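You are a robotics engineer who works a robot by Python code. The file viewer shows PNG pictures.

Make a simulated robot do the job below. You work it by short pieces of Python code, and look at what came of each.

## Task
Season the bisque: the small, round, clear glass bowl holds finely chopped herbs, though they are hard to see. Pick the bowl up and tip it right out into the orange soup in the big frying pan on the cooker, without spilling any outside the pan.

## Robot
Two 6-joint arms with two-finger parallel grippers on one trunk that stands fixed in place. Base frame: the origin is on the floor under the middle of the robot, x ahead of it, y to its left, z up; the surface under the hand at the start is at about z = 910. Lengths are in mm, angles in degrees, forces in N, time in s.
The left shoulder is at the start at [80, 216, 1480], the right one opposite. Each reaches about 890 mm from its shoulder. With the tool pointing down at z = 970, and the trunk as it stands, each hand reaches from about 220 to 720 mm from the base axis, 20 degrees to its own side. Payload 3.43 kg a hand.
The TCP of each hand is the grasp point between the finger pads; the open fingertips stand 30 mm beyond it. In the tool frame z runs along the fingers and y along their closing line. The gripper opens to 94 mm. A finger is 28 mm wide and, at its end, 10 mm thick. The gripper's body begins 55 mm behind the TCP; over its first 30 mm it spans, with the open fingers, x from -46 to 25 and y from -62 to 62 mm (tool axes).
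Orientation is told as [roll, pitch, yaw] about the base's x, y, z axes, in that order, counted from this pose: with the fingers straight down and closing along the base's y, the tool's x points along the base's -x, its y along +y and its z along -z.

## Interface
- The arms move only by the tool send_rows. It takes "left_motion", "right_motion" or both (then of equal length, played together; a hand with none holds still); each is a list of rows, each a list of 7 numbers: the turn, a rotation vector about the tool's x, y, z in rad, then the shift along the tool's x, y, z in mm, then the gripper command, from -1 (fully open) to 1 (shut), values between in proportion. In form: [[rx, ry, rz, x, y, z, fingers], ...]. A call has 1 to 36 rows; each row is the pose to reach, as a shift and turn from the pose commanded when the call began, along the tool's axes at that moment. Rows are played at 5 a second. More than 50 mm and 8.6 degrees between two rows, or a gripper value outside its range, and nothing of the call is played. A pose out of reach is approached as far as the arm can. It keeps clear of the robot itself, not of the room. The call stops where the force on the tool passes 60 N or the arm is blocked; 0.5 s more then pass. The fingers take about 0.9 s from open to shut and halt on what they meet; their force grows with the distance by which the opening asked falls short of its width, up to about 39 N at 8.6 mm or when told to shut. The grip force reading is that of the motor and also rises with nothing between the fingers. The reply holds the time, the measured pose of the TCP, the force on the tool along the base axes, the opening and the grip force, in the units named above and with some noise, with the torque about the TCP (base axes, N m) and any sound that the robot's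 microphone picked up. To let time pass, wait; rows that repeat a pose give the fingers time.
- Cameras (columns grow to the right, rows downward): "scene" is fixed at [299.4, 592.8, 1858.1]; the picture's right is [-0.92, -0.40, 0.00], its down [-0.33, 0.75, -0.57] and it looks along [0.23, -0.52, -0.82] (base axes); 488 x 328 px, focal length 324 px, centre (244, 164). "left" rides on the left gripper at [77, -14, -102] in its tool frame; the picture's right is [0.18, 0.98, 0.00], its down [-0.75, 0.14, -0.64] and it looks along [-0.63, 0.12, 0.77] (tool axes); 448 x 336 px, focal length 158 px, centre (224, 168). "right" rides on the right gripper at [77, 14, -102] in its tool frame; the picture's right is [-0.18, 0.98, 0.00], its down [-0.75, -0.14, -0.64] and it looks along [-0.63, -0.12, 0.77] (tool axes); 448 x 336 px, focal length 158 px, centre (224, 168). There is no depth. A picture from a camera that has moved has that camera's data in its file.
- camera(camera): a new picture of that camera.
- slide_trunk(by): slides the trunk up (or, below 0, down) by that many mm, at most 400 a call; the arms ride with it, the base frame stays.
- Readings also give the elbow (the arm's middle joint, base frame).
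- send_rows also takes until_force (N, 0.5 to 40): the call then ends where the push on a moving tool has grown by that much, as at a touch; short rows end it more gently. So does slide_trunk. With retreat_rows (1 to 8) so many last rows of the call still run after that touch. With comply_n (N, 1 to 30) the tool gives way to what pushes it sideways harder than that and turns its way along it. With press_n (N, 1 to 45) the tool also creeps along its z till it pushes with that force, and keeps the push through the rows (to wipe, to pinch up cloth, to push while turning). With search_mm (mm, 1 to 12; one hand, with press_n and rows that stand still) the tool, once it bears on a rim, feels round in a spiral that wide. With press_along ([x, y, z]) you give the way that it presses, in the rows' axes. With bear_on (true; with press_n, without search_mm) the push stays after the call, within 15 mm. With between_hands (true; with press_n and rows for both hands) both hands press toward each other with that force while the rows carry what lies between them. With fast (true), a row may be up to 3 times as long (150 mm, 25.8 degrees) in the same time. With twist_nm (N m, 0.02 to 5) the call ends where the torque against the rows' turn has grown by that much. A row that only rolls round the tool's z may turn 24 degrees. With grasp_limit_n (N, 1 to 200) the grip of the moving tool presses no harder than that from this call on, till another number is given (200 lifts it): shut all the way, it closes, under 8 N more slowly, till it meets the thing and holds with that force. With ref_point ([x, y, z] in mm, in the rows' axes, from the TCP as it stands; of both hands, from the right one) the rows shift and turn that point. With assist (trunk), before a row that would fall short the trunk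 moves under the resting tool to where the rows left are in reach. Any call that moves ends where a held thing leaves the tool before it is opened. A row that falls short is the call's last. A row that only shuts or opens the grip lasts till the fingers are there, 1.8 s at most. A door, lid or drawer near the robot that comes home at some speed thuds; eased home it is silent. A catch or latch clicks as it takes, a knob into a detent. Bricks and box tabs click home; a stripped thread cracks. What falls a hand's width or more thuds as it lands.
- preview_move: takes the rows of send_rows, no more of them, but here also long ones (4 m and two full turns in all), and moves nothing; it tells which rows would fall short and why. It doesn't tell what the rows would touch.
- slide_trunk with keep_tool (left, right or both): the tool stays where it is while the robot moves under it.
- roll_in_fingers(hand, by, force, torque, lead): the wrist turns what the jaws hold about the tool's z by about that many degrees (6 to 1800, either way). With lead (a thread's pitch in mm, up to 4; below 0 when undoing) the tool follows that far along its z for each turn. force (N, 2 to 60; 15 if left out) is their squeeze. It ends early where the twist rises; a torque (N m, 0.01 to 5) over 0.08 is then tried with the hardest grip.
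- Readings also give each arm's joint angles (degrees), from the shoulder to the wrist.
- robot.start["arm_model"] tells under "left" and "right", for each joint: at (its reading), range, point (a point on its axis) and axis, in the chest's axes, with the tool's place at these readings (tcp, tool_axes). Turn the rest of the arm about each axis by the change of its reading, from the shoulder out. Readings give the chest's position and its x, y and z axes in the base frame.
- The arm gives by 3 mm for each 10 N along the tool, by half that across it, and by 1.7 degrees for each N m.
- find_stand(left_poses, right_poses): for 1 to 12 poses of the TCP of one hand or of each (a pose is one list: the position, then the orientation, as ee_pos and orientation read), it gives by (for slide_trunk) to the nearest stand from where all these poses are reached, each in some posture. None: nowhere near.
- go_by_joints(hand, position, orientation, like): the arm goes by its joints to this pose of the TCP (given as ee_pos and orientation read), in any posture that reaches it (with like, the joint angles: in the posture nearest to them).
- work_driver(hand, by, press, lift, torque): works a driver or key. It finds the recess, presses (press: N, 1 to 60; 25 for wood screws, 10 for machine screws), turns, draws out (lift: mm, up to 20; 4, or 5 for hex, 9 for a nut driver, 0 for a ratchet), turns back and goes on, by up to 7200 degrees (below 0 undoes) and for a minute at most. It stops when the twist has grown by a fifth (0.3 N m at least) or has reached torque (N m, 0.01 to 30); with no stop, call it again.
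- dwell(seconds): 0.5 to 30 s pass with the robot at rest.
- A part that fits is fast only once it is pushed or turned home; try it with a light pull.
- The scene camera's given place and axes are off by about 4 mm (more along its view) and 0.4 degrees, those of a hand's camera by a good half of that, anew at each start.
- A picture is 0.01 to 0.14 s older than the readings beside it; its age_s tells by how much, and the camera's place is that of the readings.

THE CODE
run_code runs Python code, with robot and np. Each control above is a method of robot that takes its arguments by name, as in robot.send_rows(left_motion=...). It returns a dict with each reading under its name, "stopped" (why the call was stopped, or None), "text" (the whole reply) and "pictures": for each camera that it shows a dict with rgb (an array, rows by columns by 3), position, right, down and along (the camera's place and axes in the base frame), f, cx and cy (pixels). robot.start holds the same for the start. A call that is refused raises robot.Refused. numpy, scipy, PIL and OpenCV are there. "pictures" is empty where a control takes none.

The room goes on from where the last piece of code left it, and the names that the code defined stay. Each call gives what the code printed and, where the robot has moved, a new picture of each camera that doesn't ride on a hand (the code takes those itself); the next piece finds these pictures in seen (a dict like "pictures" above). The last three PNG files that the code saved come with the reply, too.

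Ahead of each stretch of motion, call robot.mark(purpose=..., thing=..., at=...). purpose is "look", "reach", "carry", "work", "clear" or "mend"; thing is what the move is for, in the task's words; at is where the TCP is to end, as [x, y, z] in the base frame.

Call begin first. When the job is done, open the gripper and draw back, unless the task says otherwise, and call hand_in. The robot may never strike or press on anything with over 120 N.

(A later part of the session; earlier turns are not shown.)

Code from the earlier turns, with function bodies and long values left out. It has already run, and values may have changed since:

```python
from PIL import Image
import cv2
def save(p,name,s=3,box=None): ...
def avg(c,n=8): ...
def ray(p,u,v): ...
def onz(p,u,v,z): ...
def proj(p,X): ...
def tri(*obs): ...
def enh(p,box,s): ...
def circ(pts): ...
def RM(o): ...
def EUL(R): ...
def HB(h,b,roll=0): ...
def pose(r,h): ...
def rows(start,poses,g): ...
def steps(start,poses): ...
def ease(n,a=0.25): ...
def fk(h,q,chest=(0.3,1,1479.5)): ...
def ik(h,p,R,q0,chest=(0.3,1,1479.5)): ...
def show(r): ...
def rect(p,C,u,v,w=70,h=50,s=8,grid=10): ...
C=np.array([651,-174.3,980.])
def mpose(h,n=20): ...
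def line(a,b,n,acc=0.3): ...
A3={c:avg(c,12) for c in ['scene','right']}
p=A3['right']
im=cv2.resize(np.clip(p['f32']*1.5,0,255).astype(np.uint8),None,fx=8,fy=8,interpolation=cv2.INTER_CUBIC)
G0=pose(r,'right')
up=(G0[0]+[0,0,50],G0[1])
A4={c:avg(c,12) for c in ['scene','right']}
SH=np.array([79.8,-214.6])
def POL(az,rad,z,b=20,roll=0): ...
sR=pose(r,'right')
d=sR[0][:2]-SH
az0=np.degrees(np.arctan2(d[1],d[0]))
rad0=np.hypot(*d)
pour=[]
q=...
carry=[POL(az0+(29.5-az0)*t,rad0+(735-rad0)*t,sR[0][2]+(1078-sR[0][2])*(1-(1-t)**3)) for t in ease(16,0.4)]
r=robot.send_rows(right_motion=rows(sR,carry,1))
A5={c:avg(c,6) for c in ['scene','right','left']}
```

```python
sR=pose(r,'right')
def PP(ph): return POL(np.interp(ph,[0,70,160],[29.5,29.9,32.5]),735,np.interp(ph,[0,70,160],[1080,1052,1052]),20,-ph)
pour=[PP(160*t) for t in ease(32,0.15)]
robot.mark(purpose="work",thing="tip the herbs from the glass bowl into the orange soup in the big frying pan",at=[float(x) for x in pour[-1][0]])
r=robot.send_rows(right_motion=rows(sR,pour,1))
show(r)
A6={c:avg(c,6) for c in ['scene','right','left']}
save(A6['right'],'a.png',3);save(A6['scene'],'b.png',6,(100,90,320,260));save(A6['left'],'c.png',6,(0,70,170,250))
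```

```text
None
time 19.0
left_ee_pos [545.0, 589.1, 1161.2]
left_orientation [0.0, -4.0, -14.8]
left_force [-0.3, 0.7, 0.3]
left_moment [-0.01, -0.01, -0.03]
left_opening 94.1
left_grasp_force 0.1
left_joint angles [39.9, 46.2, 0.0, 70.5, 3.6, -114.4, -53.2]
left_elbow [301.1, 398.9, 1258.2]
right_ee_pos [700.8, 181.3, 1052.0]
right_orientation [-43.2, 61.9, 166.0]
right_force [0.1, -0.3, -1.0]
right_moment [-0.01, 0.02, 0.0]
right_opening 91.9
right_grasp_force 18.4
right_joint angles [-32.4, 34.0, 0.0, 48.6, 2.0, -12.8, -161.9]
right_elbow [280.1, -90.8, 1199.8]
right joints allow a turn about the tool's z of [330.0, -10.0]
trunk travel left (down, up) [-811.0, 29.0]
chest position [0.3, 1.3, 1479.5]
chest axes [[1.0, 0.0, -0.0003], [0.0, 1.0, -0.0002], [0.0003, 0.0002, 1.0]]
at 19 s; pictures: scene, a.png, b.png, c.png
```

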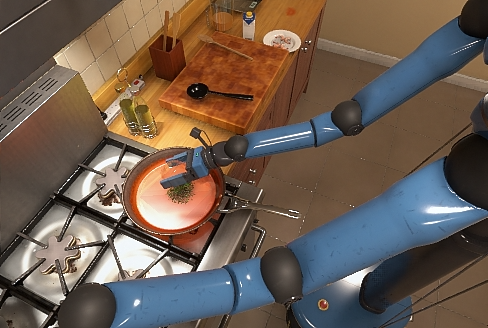

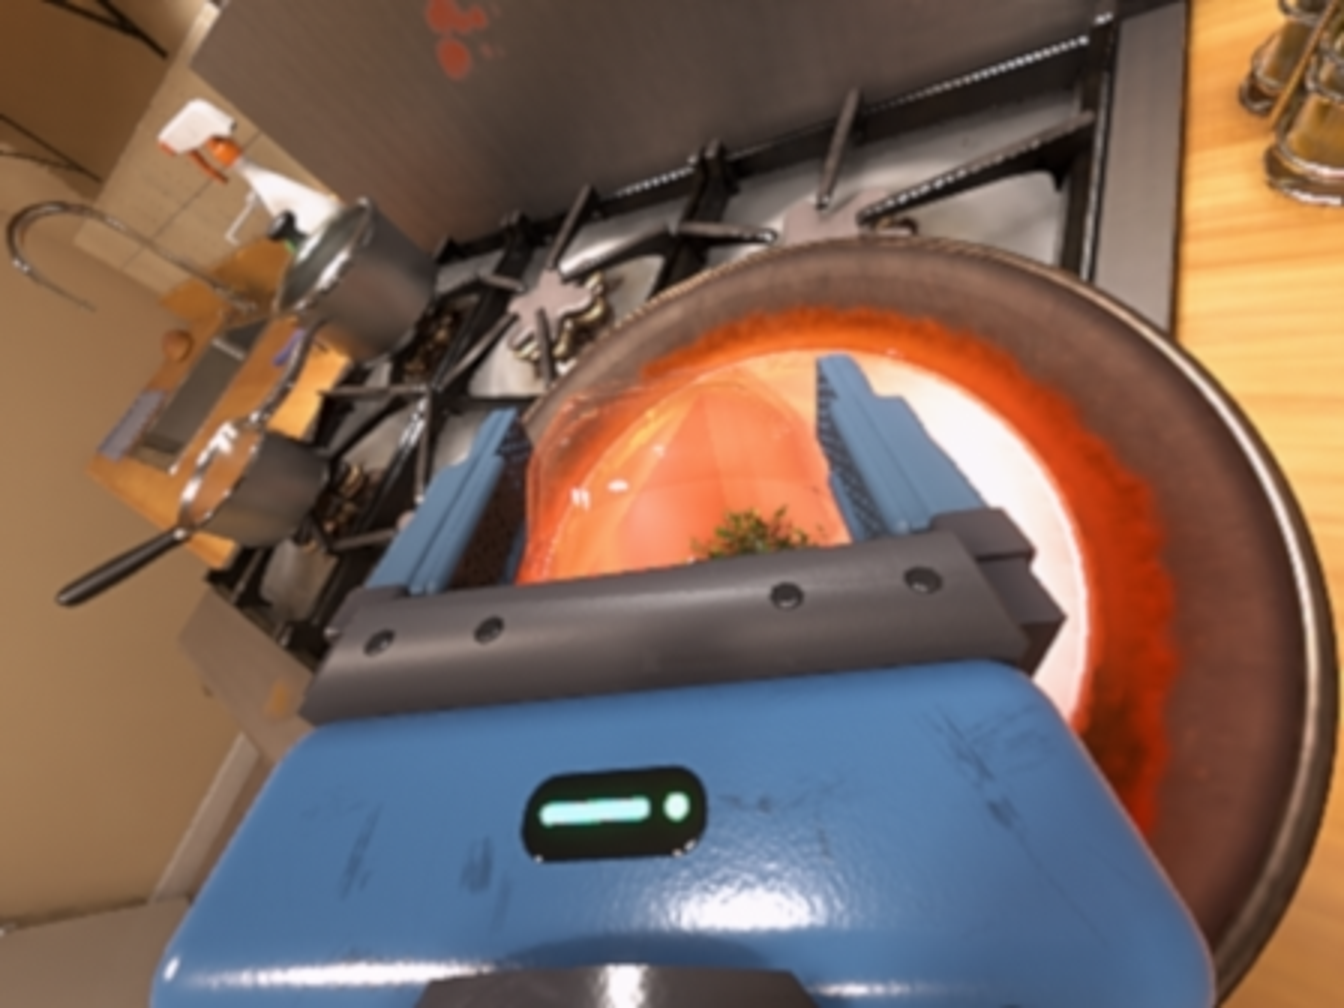

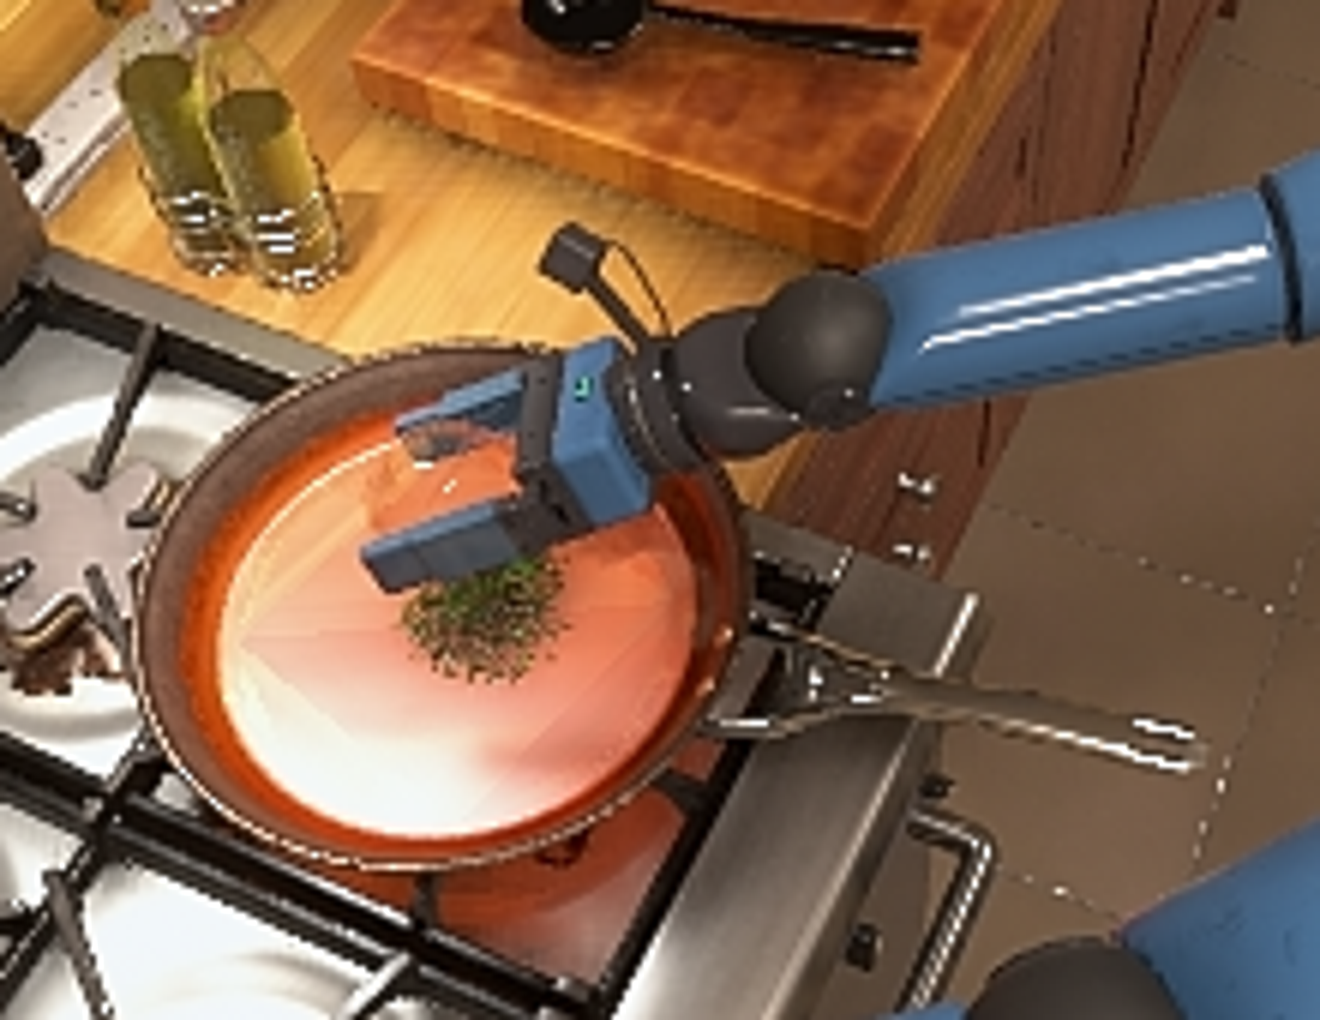

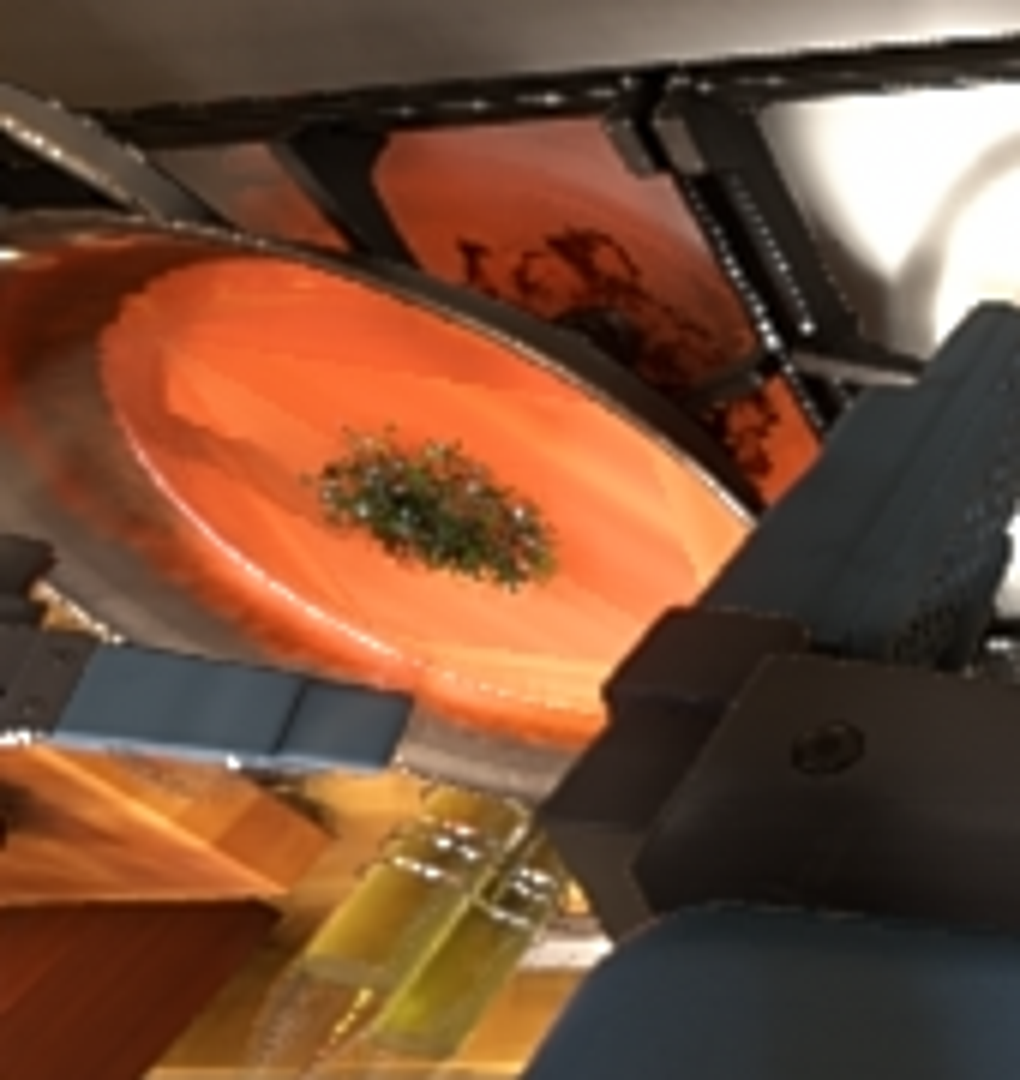

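```python
sR=pose(r,'right')
N=36
ph=np.r_[160*(1-ease(23,0.15)),np.zeros(N-23)]
sw=np.r_[np.zeros(14),ease(19,0.4),np.ones(3)]
zu=np.r_[ease(14,0.4),np.ones(N-14)]
zd=np.r_[np.zeros(25),ease(11,0.45)]
d=G0[0][:2]-SH;azg=np.degrees(np.arctan2(d[1],d[0]));radg=np.hypot(*d)
zt=G0[0][2]+16
back=[POL(32.5+(azg-32.5)*s_,735+(radg-735)*s_,1052+28*a_+(zt-1080)*b_,20,-f_) for f_,s_,a_,b_ in zip(ph,sw,zu,zd)]
print(steps(sR,back))
for p_,R_ in back[12::2]:
    c=p_+R_@[77,14,-102];print(p_.round(),c.round(),round(np.hypot(c[0]-706,c[1]-200)))
pv=robot.preview_move(right_motion=rows(sR,back,1))['text'];print(pv)
if 'every row is in reach' in pv:
    robot.mark(purpose="carry",thing="empty glass bowl",at=[float(x) for x in G0[0]])
    r=robot.send_rows(right_motion=rows(sR,back,1))
    show(r)
    A7={c:avg(c,8) for c in ['scene','right']}
    save(A7['right'],'a.png',8,(144,100,318,212));save(A7['scene'],'b.png',6,(100,70,320,260))
```

```text
(np.float64(32.683213247963046), np.float64(8.940173523918443))
[ 700.  180. 1080.] [ 642.   65. 1075.] 149
[ 700.  178. 1080.] [ 630.   72. 1059.] 149
[ 702.  160. 1080.] [ 616.   70. 1048.] 158
[ 705.  123. 1080.] [ 603.   55. 1042.] 178
[ 705.   70. 1080.] [ 591.   26. 1042.] 209
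[ 700.    5. 1080.] [ 580.  -23. 1043.] 256
[ 688.  -57. 1080.] [ 566.  -74. 1043.] 308
[ 672. -111. 1075.] [ 549. -119. 1038.] 355
[ 658. -148. 1061.] [ 535. -148. 1023.] 388
[ 648. -169. 1038.] [ 525. -164. 1001.] 407
[ 644. -175. 1019.] [ 522. -170.  981.] 413
[ 644. -175. 1009.] [ 522. -170.  972.] 413
every row is in reach
Traceback (most recent call last):
  File "code13", line 17, in <module>
    r=robot.send_rows(right_motion=rows(sR,back,1))
Refused: row 19 steps farther than a row can; nothing moved
at 19 s; pictures: scene
```

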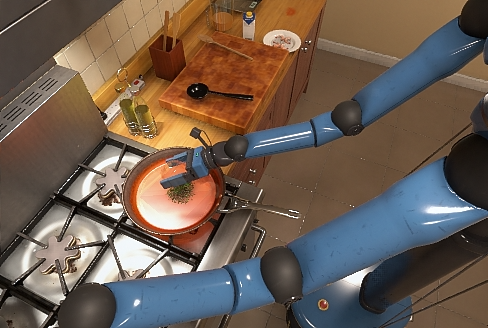

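```python
ph=np.r_[160*(1-ease(26,0.16)),np.zeros(N-26)]
back=[POL(32.5+(azg-32.5)*s_,735+(radg-735)*s_,1052+28*a_+(zt-1080)*b_,20,-f_) for f_,s_,a_,b_ in zip(ph,sw,zu,zd)]
print(steps(sR,back))
robot.mark(purpose="carry",thing="empty glass bowl",at=[float(x) for x in G0[0]])
r=robot.send_rows(right_motion=rows(sR,back,1))
show(r)
A7={c:avg(c,8) for c in ['scene','right']}
save(A7['right'],'a.png',8,(144,100,318,212));save(A7['scene'],'b.png',6,(100,70,320,260))
```

```text
(np.float64(32.683213247963046), np.float64(8.488251037653809))
None
time 26.6
left_ee_pos [545.0, 588.9, 1161.4]
left_orientation [0.0, -4.0, -14.8]
left_force [-0.2, 0.7, -0.4]
left_moment [-0.01, -0.05, -0.01]
left_opening 94.1
left_grasp_force 0.1
left_joint angles [39.9, 46.2, 0.0, 70.5, 3.6, -114.4, -53.2]
left_elbow [301.1, 398.9, 1258.2]
right_ee_pos [643.6, -175.4, 1007.3]
right_orientation [0.8, -69.8, 3.1]
right_force [0.3, 0.4, -0.6]
right_moment [-0.03, 0.0, 0.01]
right_opening 91.9
right_grasp_force 18.5
right_joint angles [-4.1, 2.9, 0.0, 86.3, -0.7, -19.4, 1.0]
right_elbow [134.3, -211.8, 1120.2]
right joints allow a turn about the tool's z of [170.0, -170.0]
trunk travel left (down, up) [-811.0, 29.0]
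chest position [0.3, 1.1, 1479.5]
chest axes [[1.0, 0.0, -0.0003], [0.0, 1.0, 0.0], [0.0003, 0.0, 1.0]]
at 27 s; pictures: scene, a.png, b.png
```

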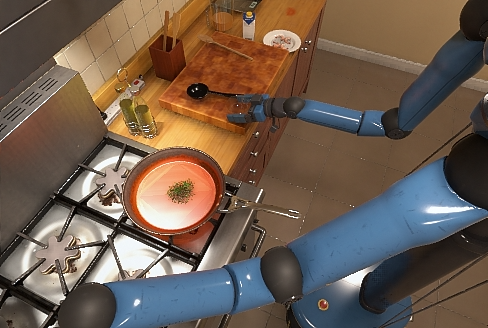

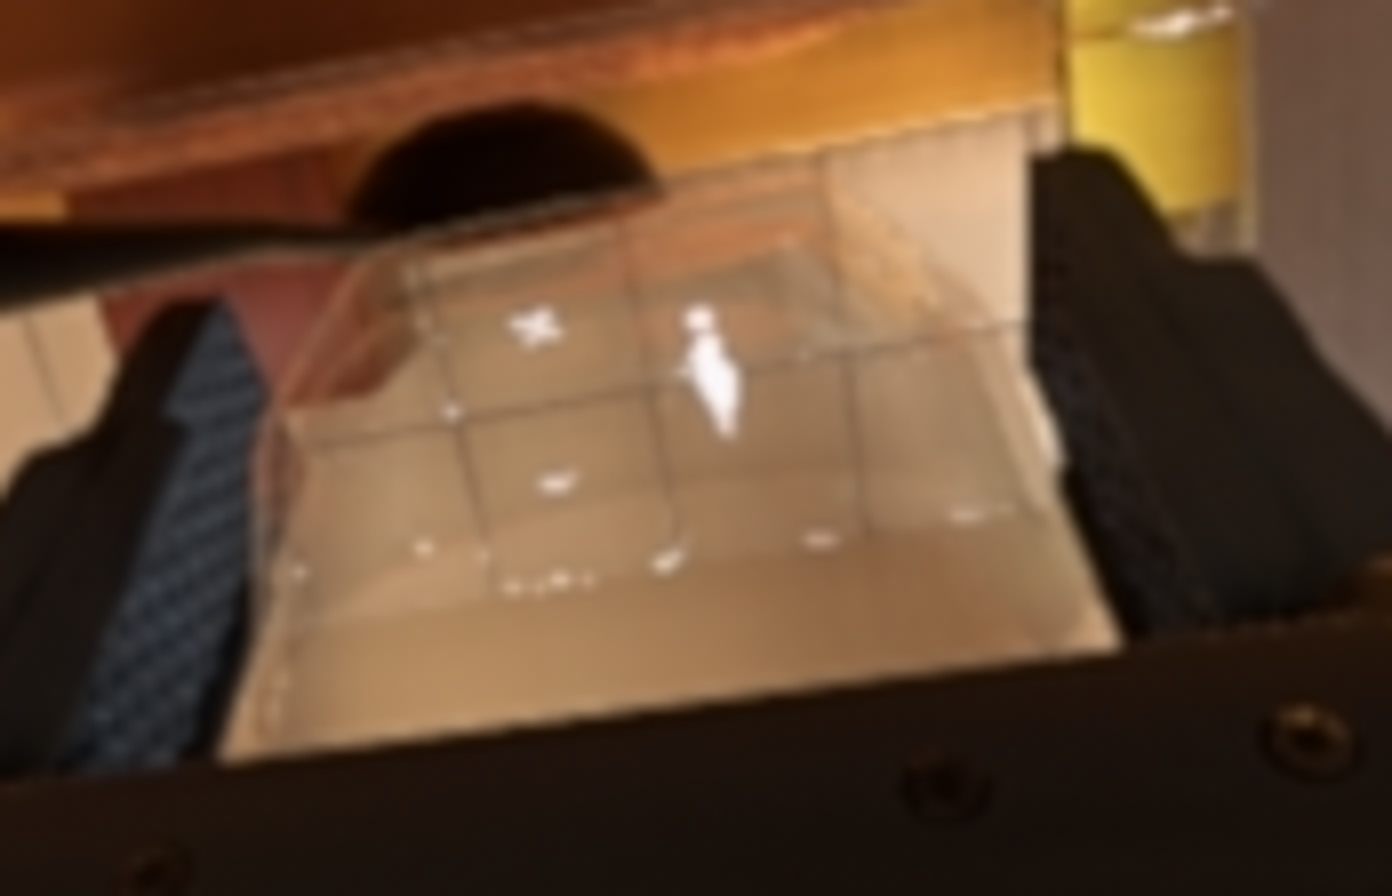

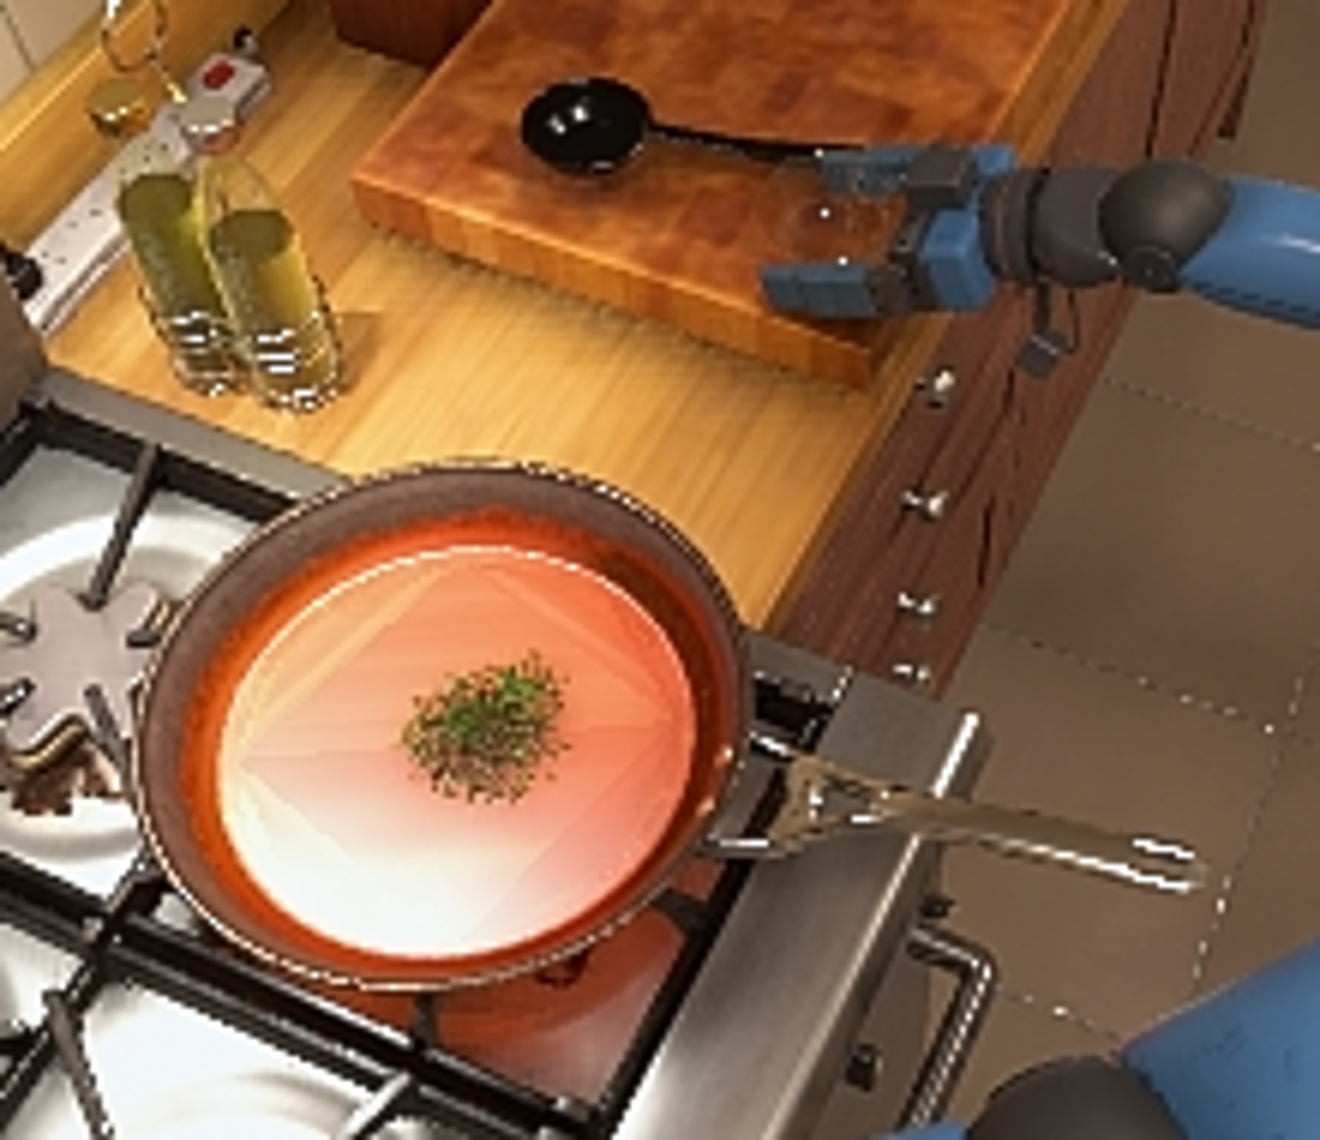

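```python
sR=pose(r,'right')
tg=(G0[0]+[0,0,-3],G0[1])
robot.mark(purpose="carry",thing="empty glass bowl",at=[float(x) for x in G0[0]])
r=robot.send_rows(right_motion=rows(sR,line(sR,tg,8,0.4),1),until_force=3)
show(r)
```

```text
stopped in row 8 (right hand): the force on the tool changed by as much as was asked; the commanded pose now lies on the row's line, as far along as the tool got
time 28.8
left_ee_pos [544.9, 589.1, 1161.2]
left_orientation [0.0, -4.0, -14.8]
left_force [1.0, -0.1, -0.2]
left_moment [0.01, 0.04, -0.02]
left_opening 94.1
left_grasp_force 0.1
left_joint angles [39.9, 46.2, 0.0, 70.5, 3.6, -114.4, -53.2]
left_elbow [301.1, 398.9, 1258.2]
right_ee_pos [643.9, -174.8, 992.0]
right_orientation [-0.3, -70.0, 4.6]
right_force [0.9, 0.1, 1.4]
right_moment [0.06, -0.02, -0.01]
right_opening 91.9
right_grasp_force 19.2
right_joint angles [-4.0, 3.4, 0.0, 82.9, 0.6, -16.2, -0.8]
right_elbow [139.0, -213.6, 1120.0]
right joints allow a turn about the tool's z of [170.0, -170.0]
trunk travel left (down, up) [-811.0, 29.0]
chest position [0.3, 1.3, 1479.5]
chest axes [[1.0, 0.0001, -0.0003], [-0.0001, 1.0, -0.0002], [0.0003, 0.0002, 1.0]]
stopped in row 8 (right hand) the force on the tool changed by as much as was asked; the commanded pose now lies on the row's line, as far along as the tool got
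at 29 s; pictures: scene
```

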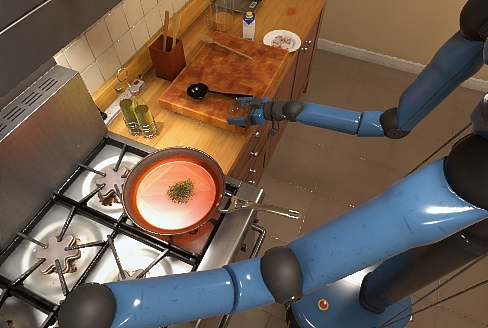

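```python
sR=pose(r,'right')
out=sR[0]-sR[1][:,2]*150
robot.mark(purpose="clear",thing="empty glass bowl",at=[float(x) for x in out])
r=robot.send_rows(right_motion=[[0,0,0,0,0,0,-1]])
print(r['right_opening'],r['right_grasp_force'],r['right_force'],r['right_ee_pos'])
if r['right_opening']>93.3:
    zs=[2,6,12,20,31,46,65,87,109,128,142,150]
    r=robot.send_rows(right_motion=[[0,0,0,0,0,-z,-1] for z in zs])
show(r)
A8={c:avg(c,12) for c in ['scene','right']}
p=A8['right'];d=C-p['position'];d[2]=0;d/=np.linalg.norm(d);u=np.cross(d,[0,0,1])
Image.fromarray(rect(p,C,u,np.array([0,0,1.]))).save('a.png');save(A8['scene'],'b.png',3);save(A8['right'],'c.png',3)
```

```text
93.9 0.0 [0.3, 1.2, 0.0] [644.0, -175.5, 991.3]
None
time 32.6
left_ee_pos [544.7, 588.9, 1161.5]
left_orientation [0.0, -4.0, -14.8]
left_force [-0.1, 0.3, -0.7]
left_moment [0.03, -0.02, -0.01]
left_opening 94.1
left_grasp_force 0.1
left_joint angles [39.9, 46.2, 0.0, 70.5, 3.6, -114.4, -53.2]
left_elbow [301.1, 398.9, 1258.2]
right_ee_pos [502.3, -185.8, 1044.0]
right_orientation [-0.5, -70.0, 4.6]
right_force [-0.9, 0.1, -0.2]
right_moment [0.0, 0.01, -0.02]
right_opening 93.9
right_grasp_force 0.2
right_joint angles [-4.0, -20.0, 0.0, 114.5, 0.3, -24.5, -0.5]
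right_elbow [-11.7, -222.0, 1126.2]
right joints allow a turn about the tool's z of [170.0, -170.0]
trunk travel left (down, up) [-811.0, 29.0]
chest position [-0.1, 1.1, 1479.5]
chest axes [[1.0, 0.0, -0.0001], [0.0, 1.0, -0.0001], [0.0001, 0.0001, 1.0]]
at 33 s; pictures: scene, a.png, b.png, c.png
```

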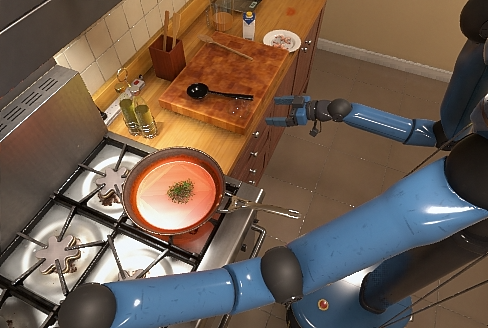

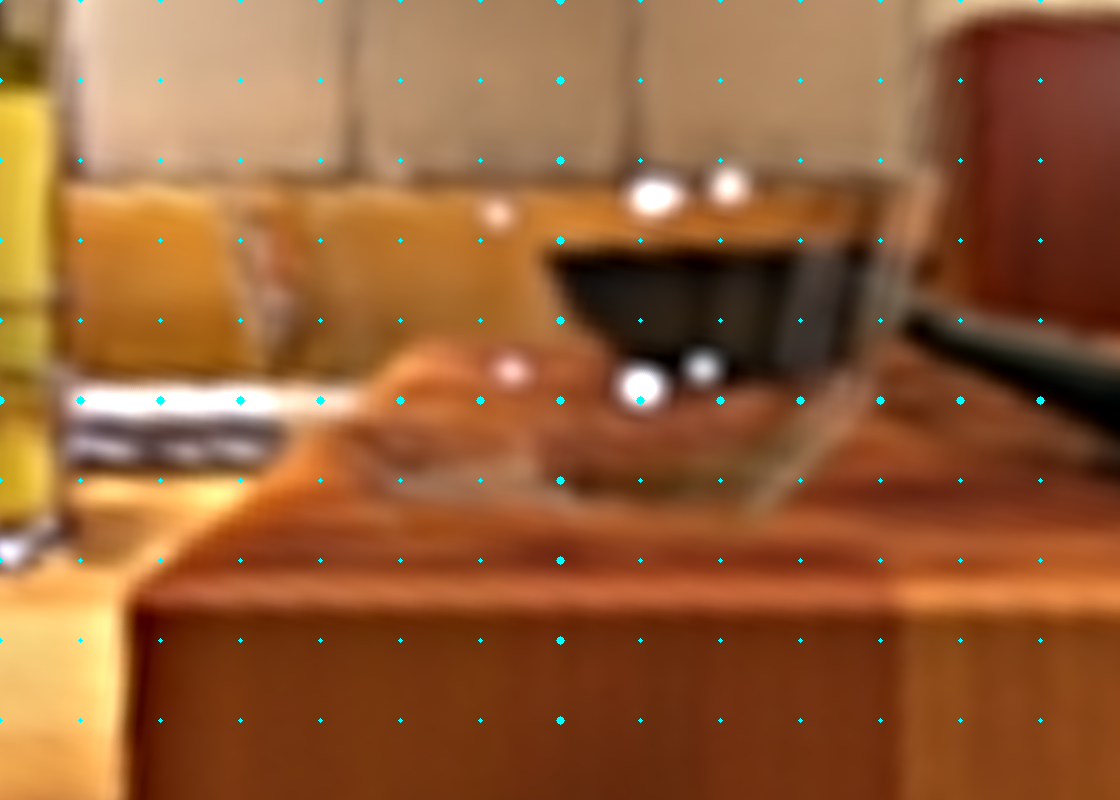

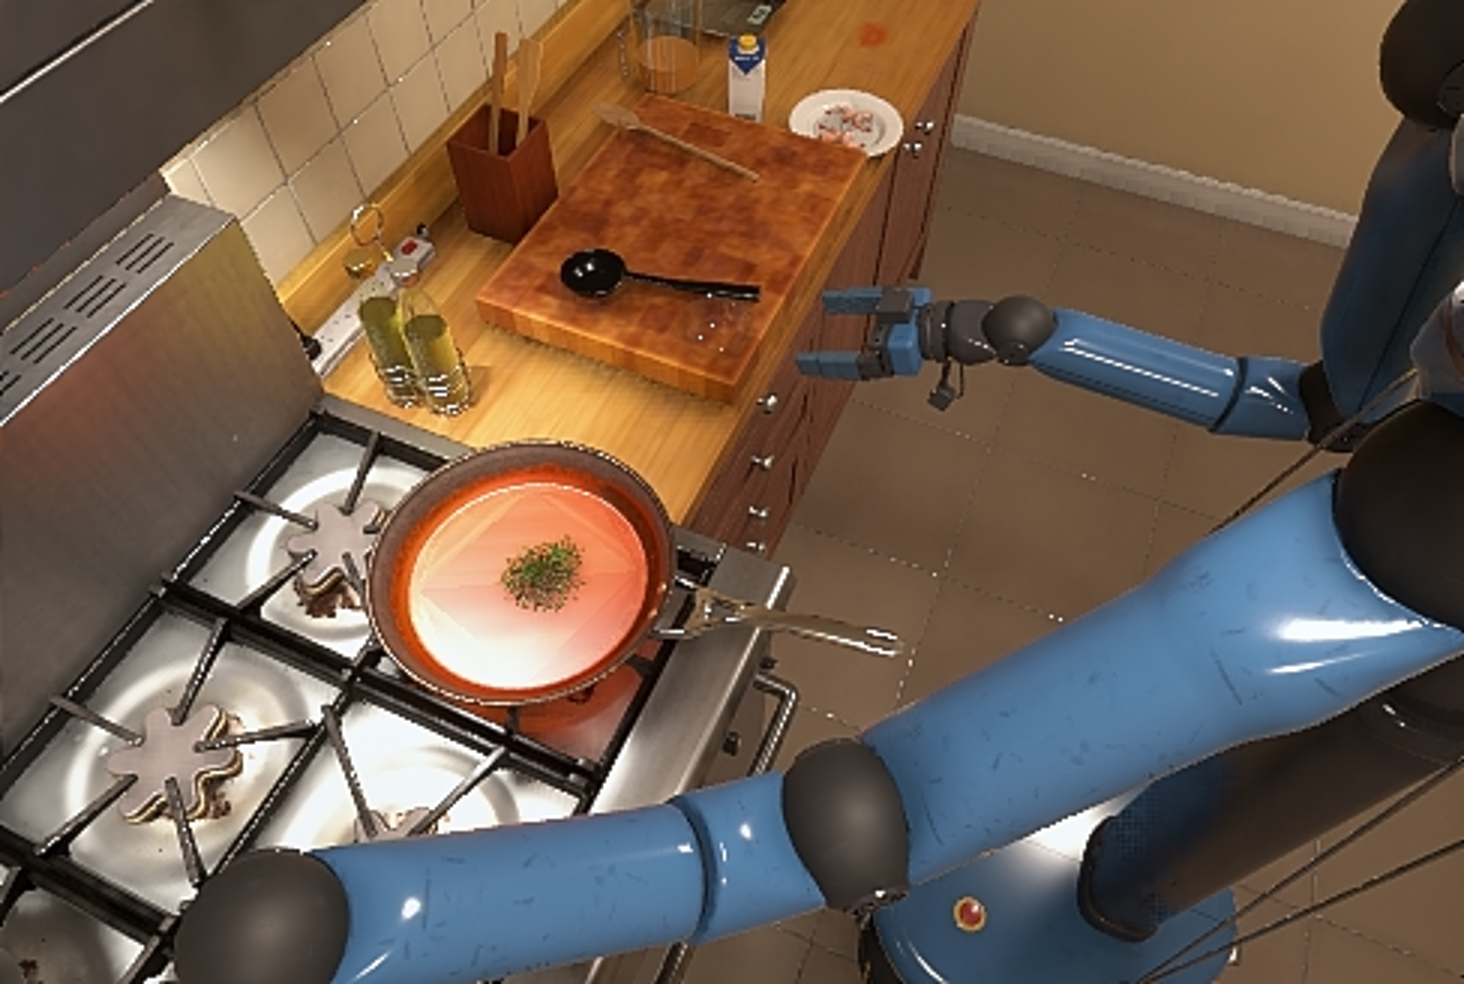

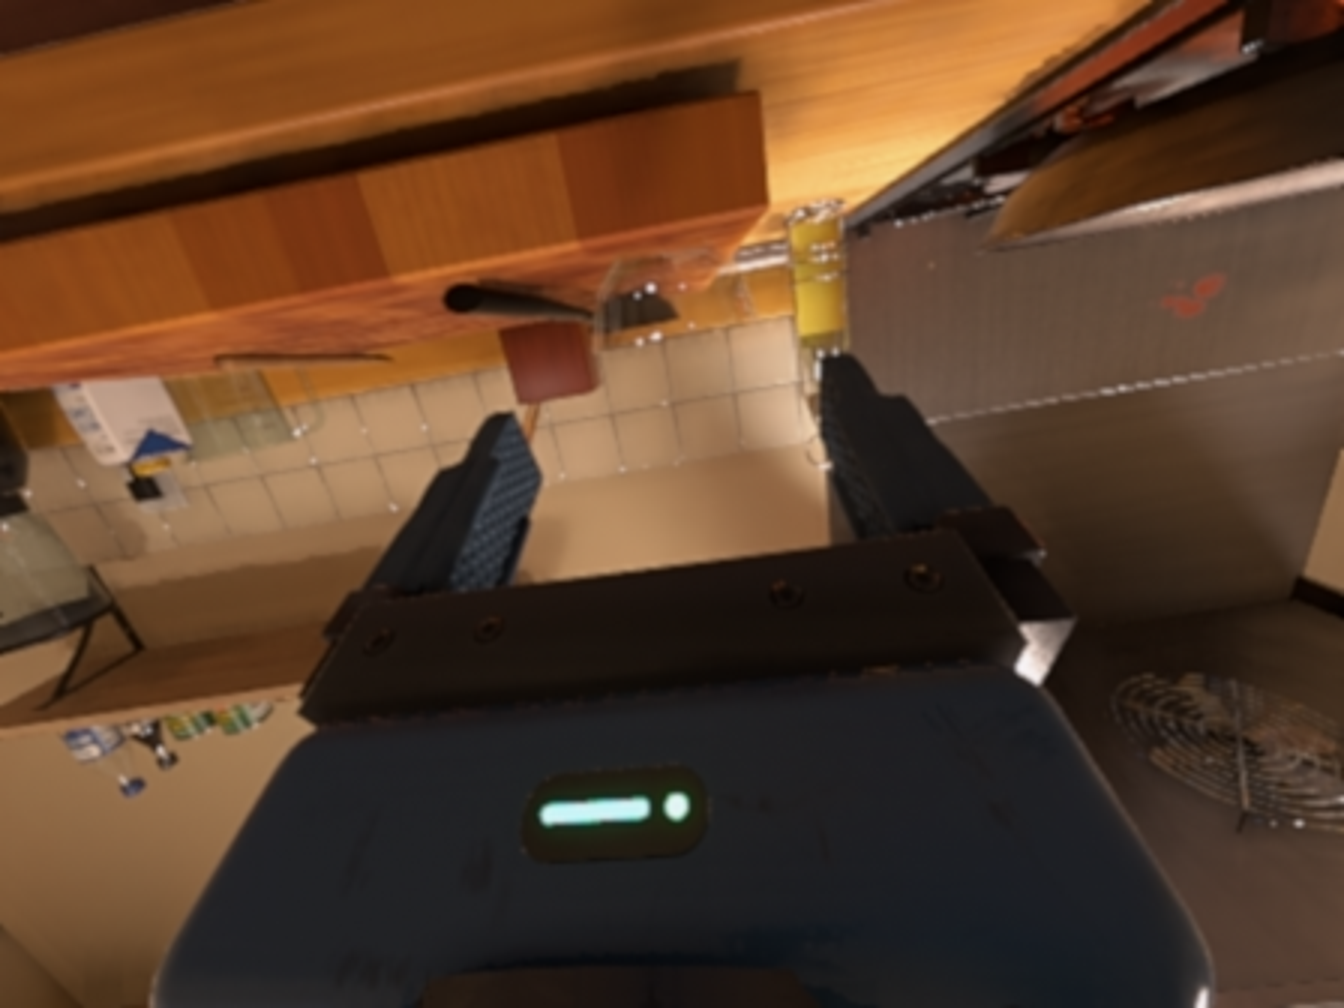

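Request:
hand_in()

```text
Handed in.
```

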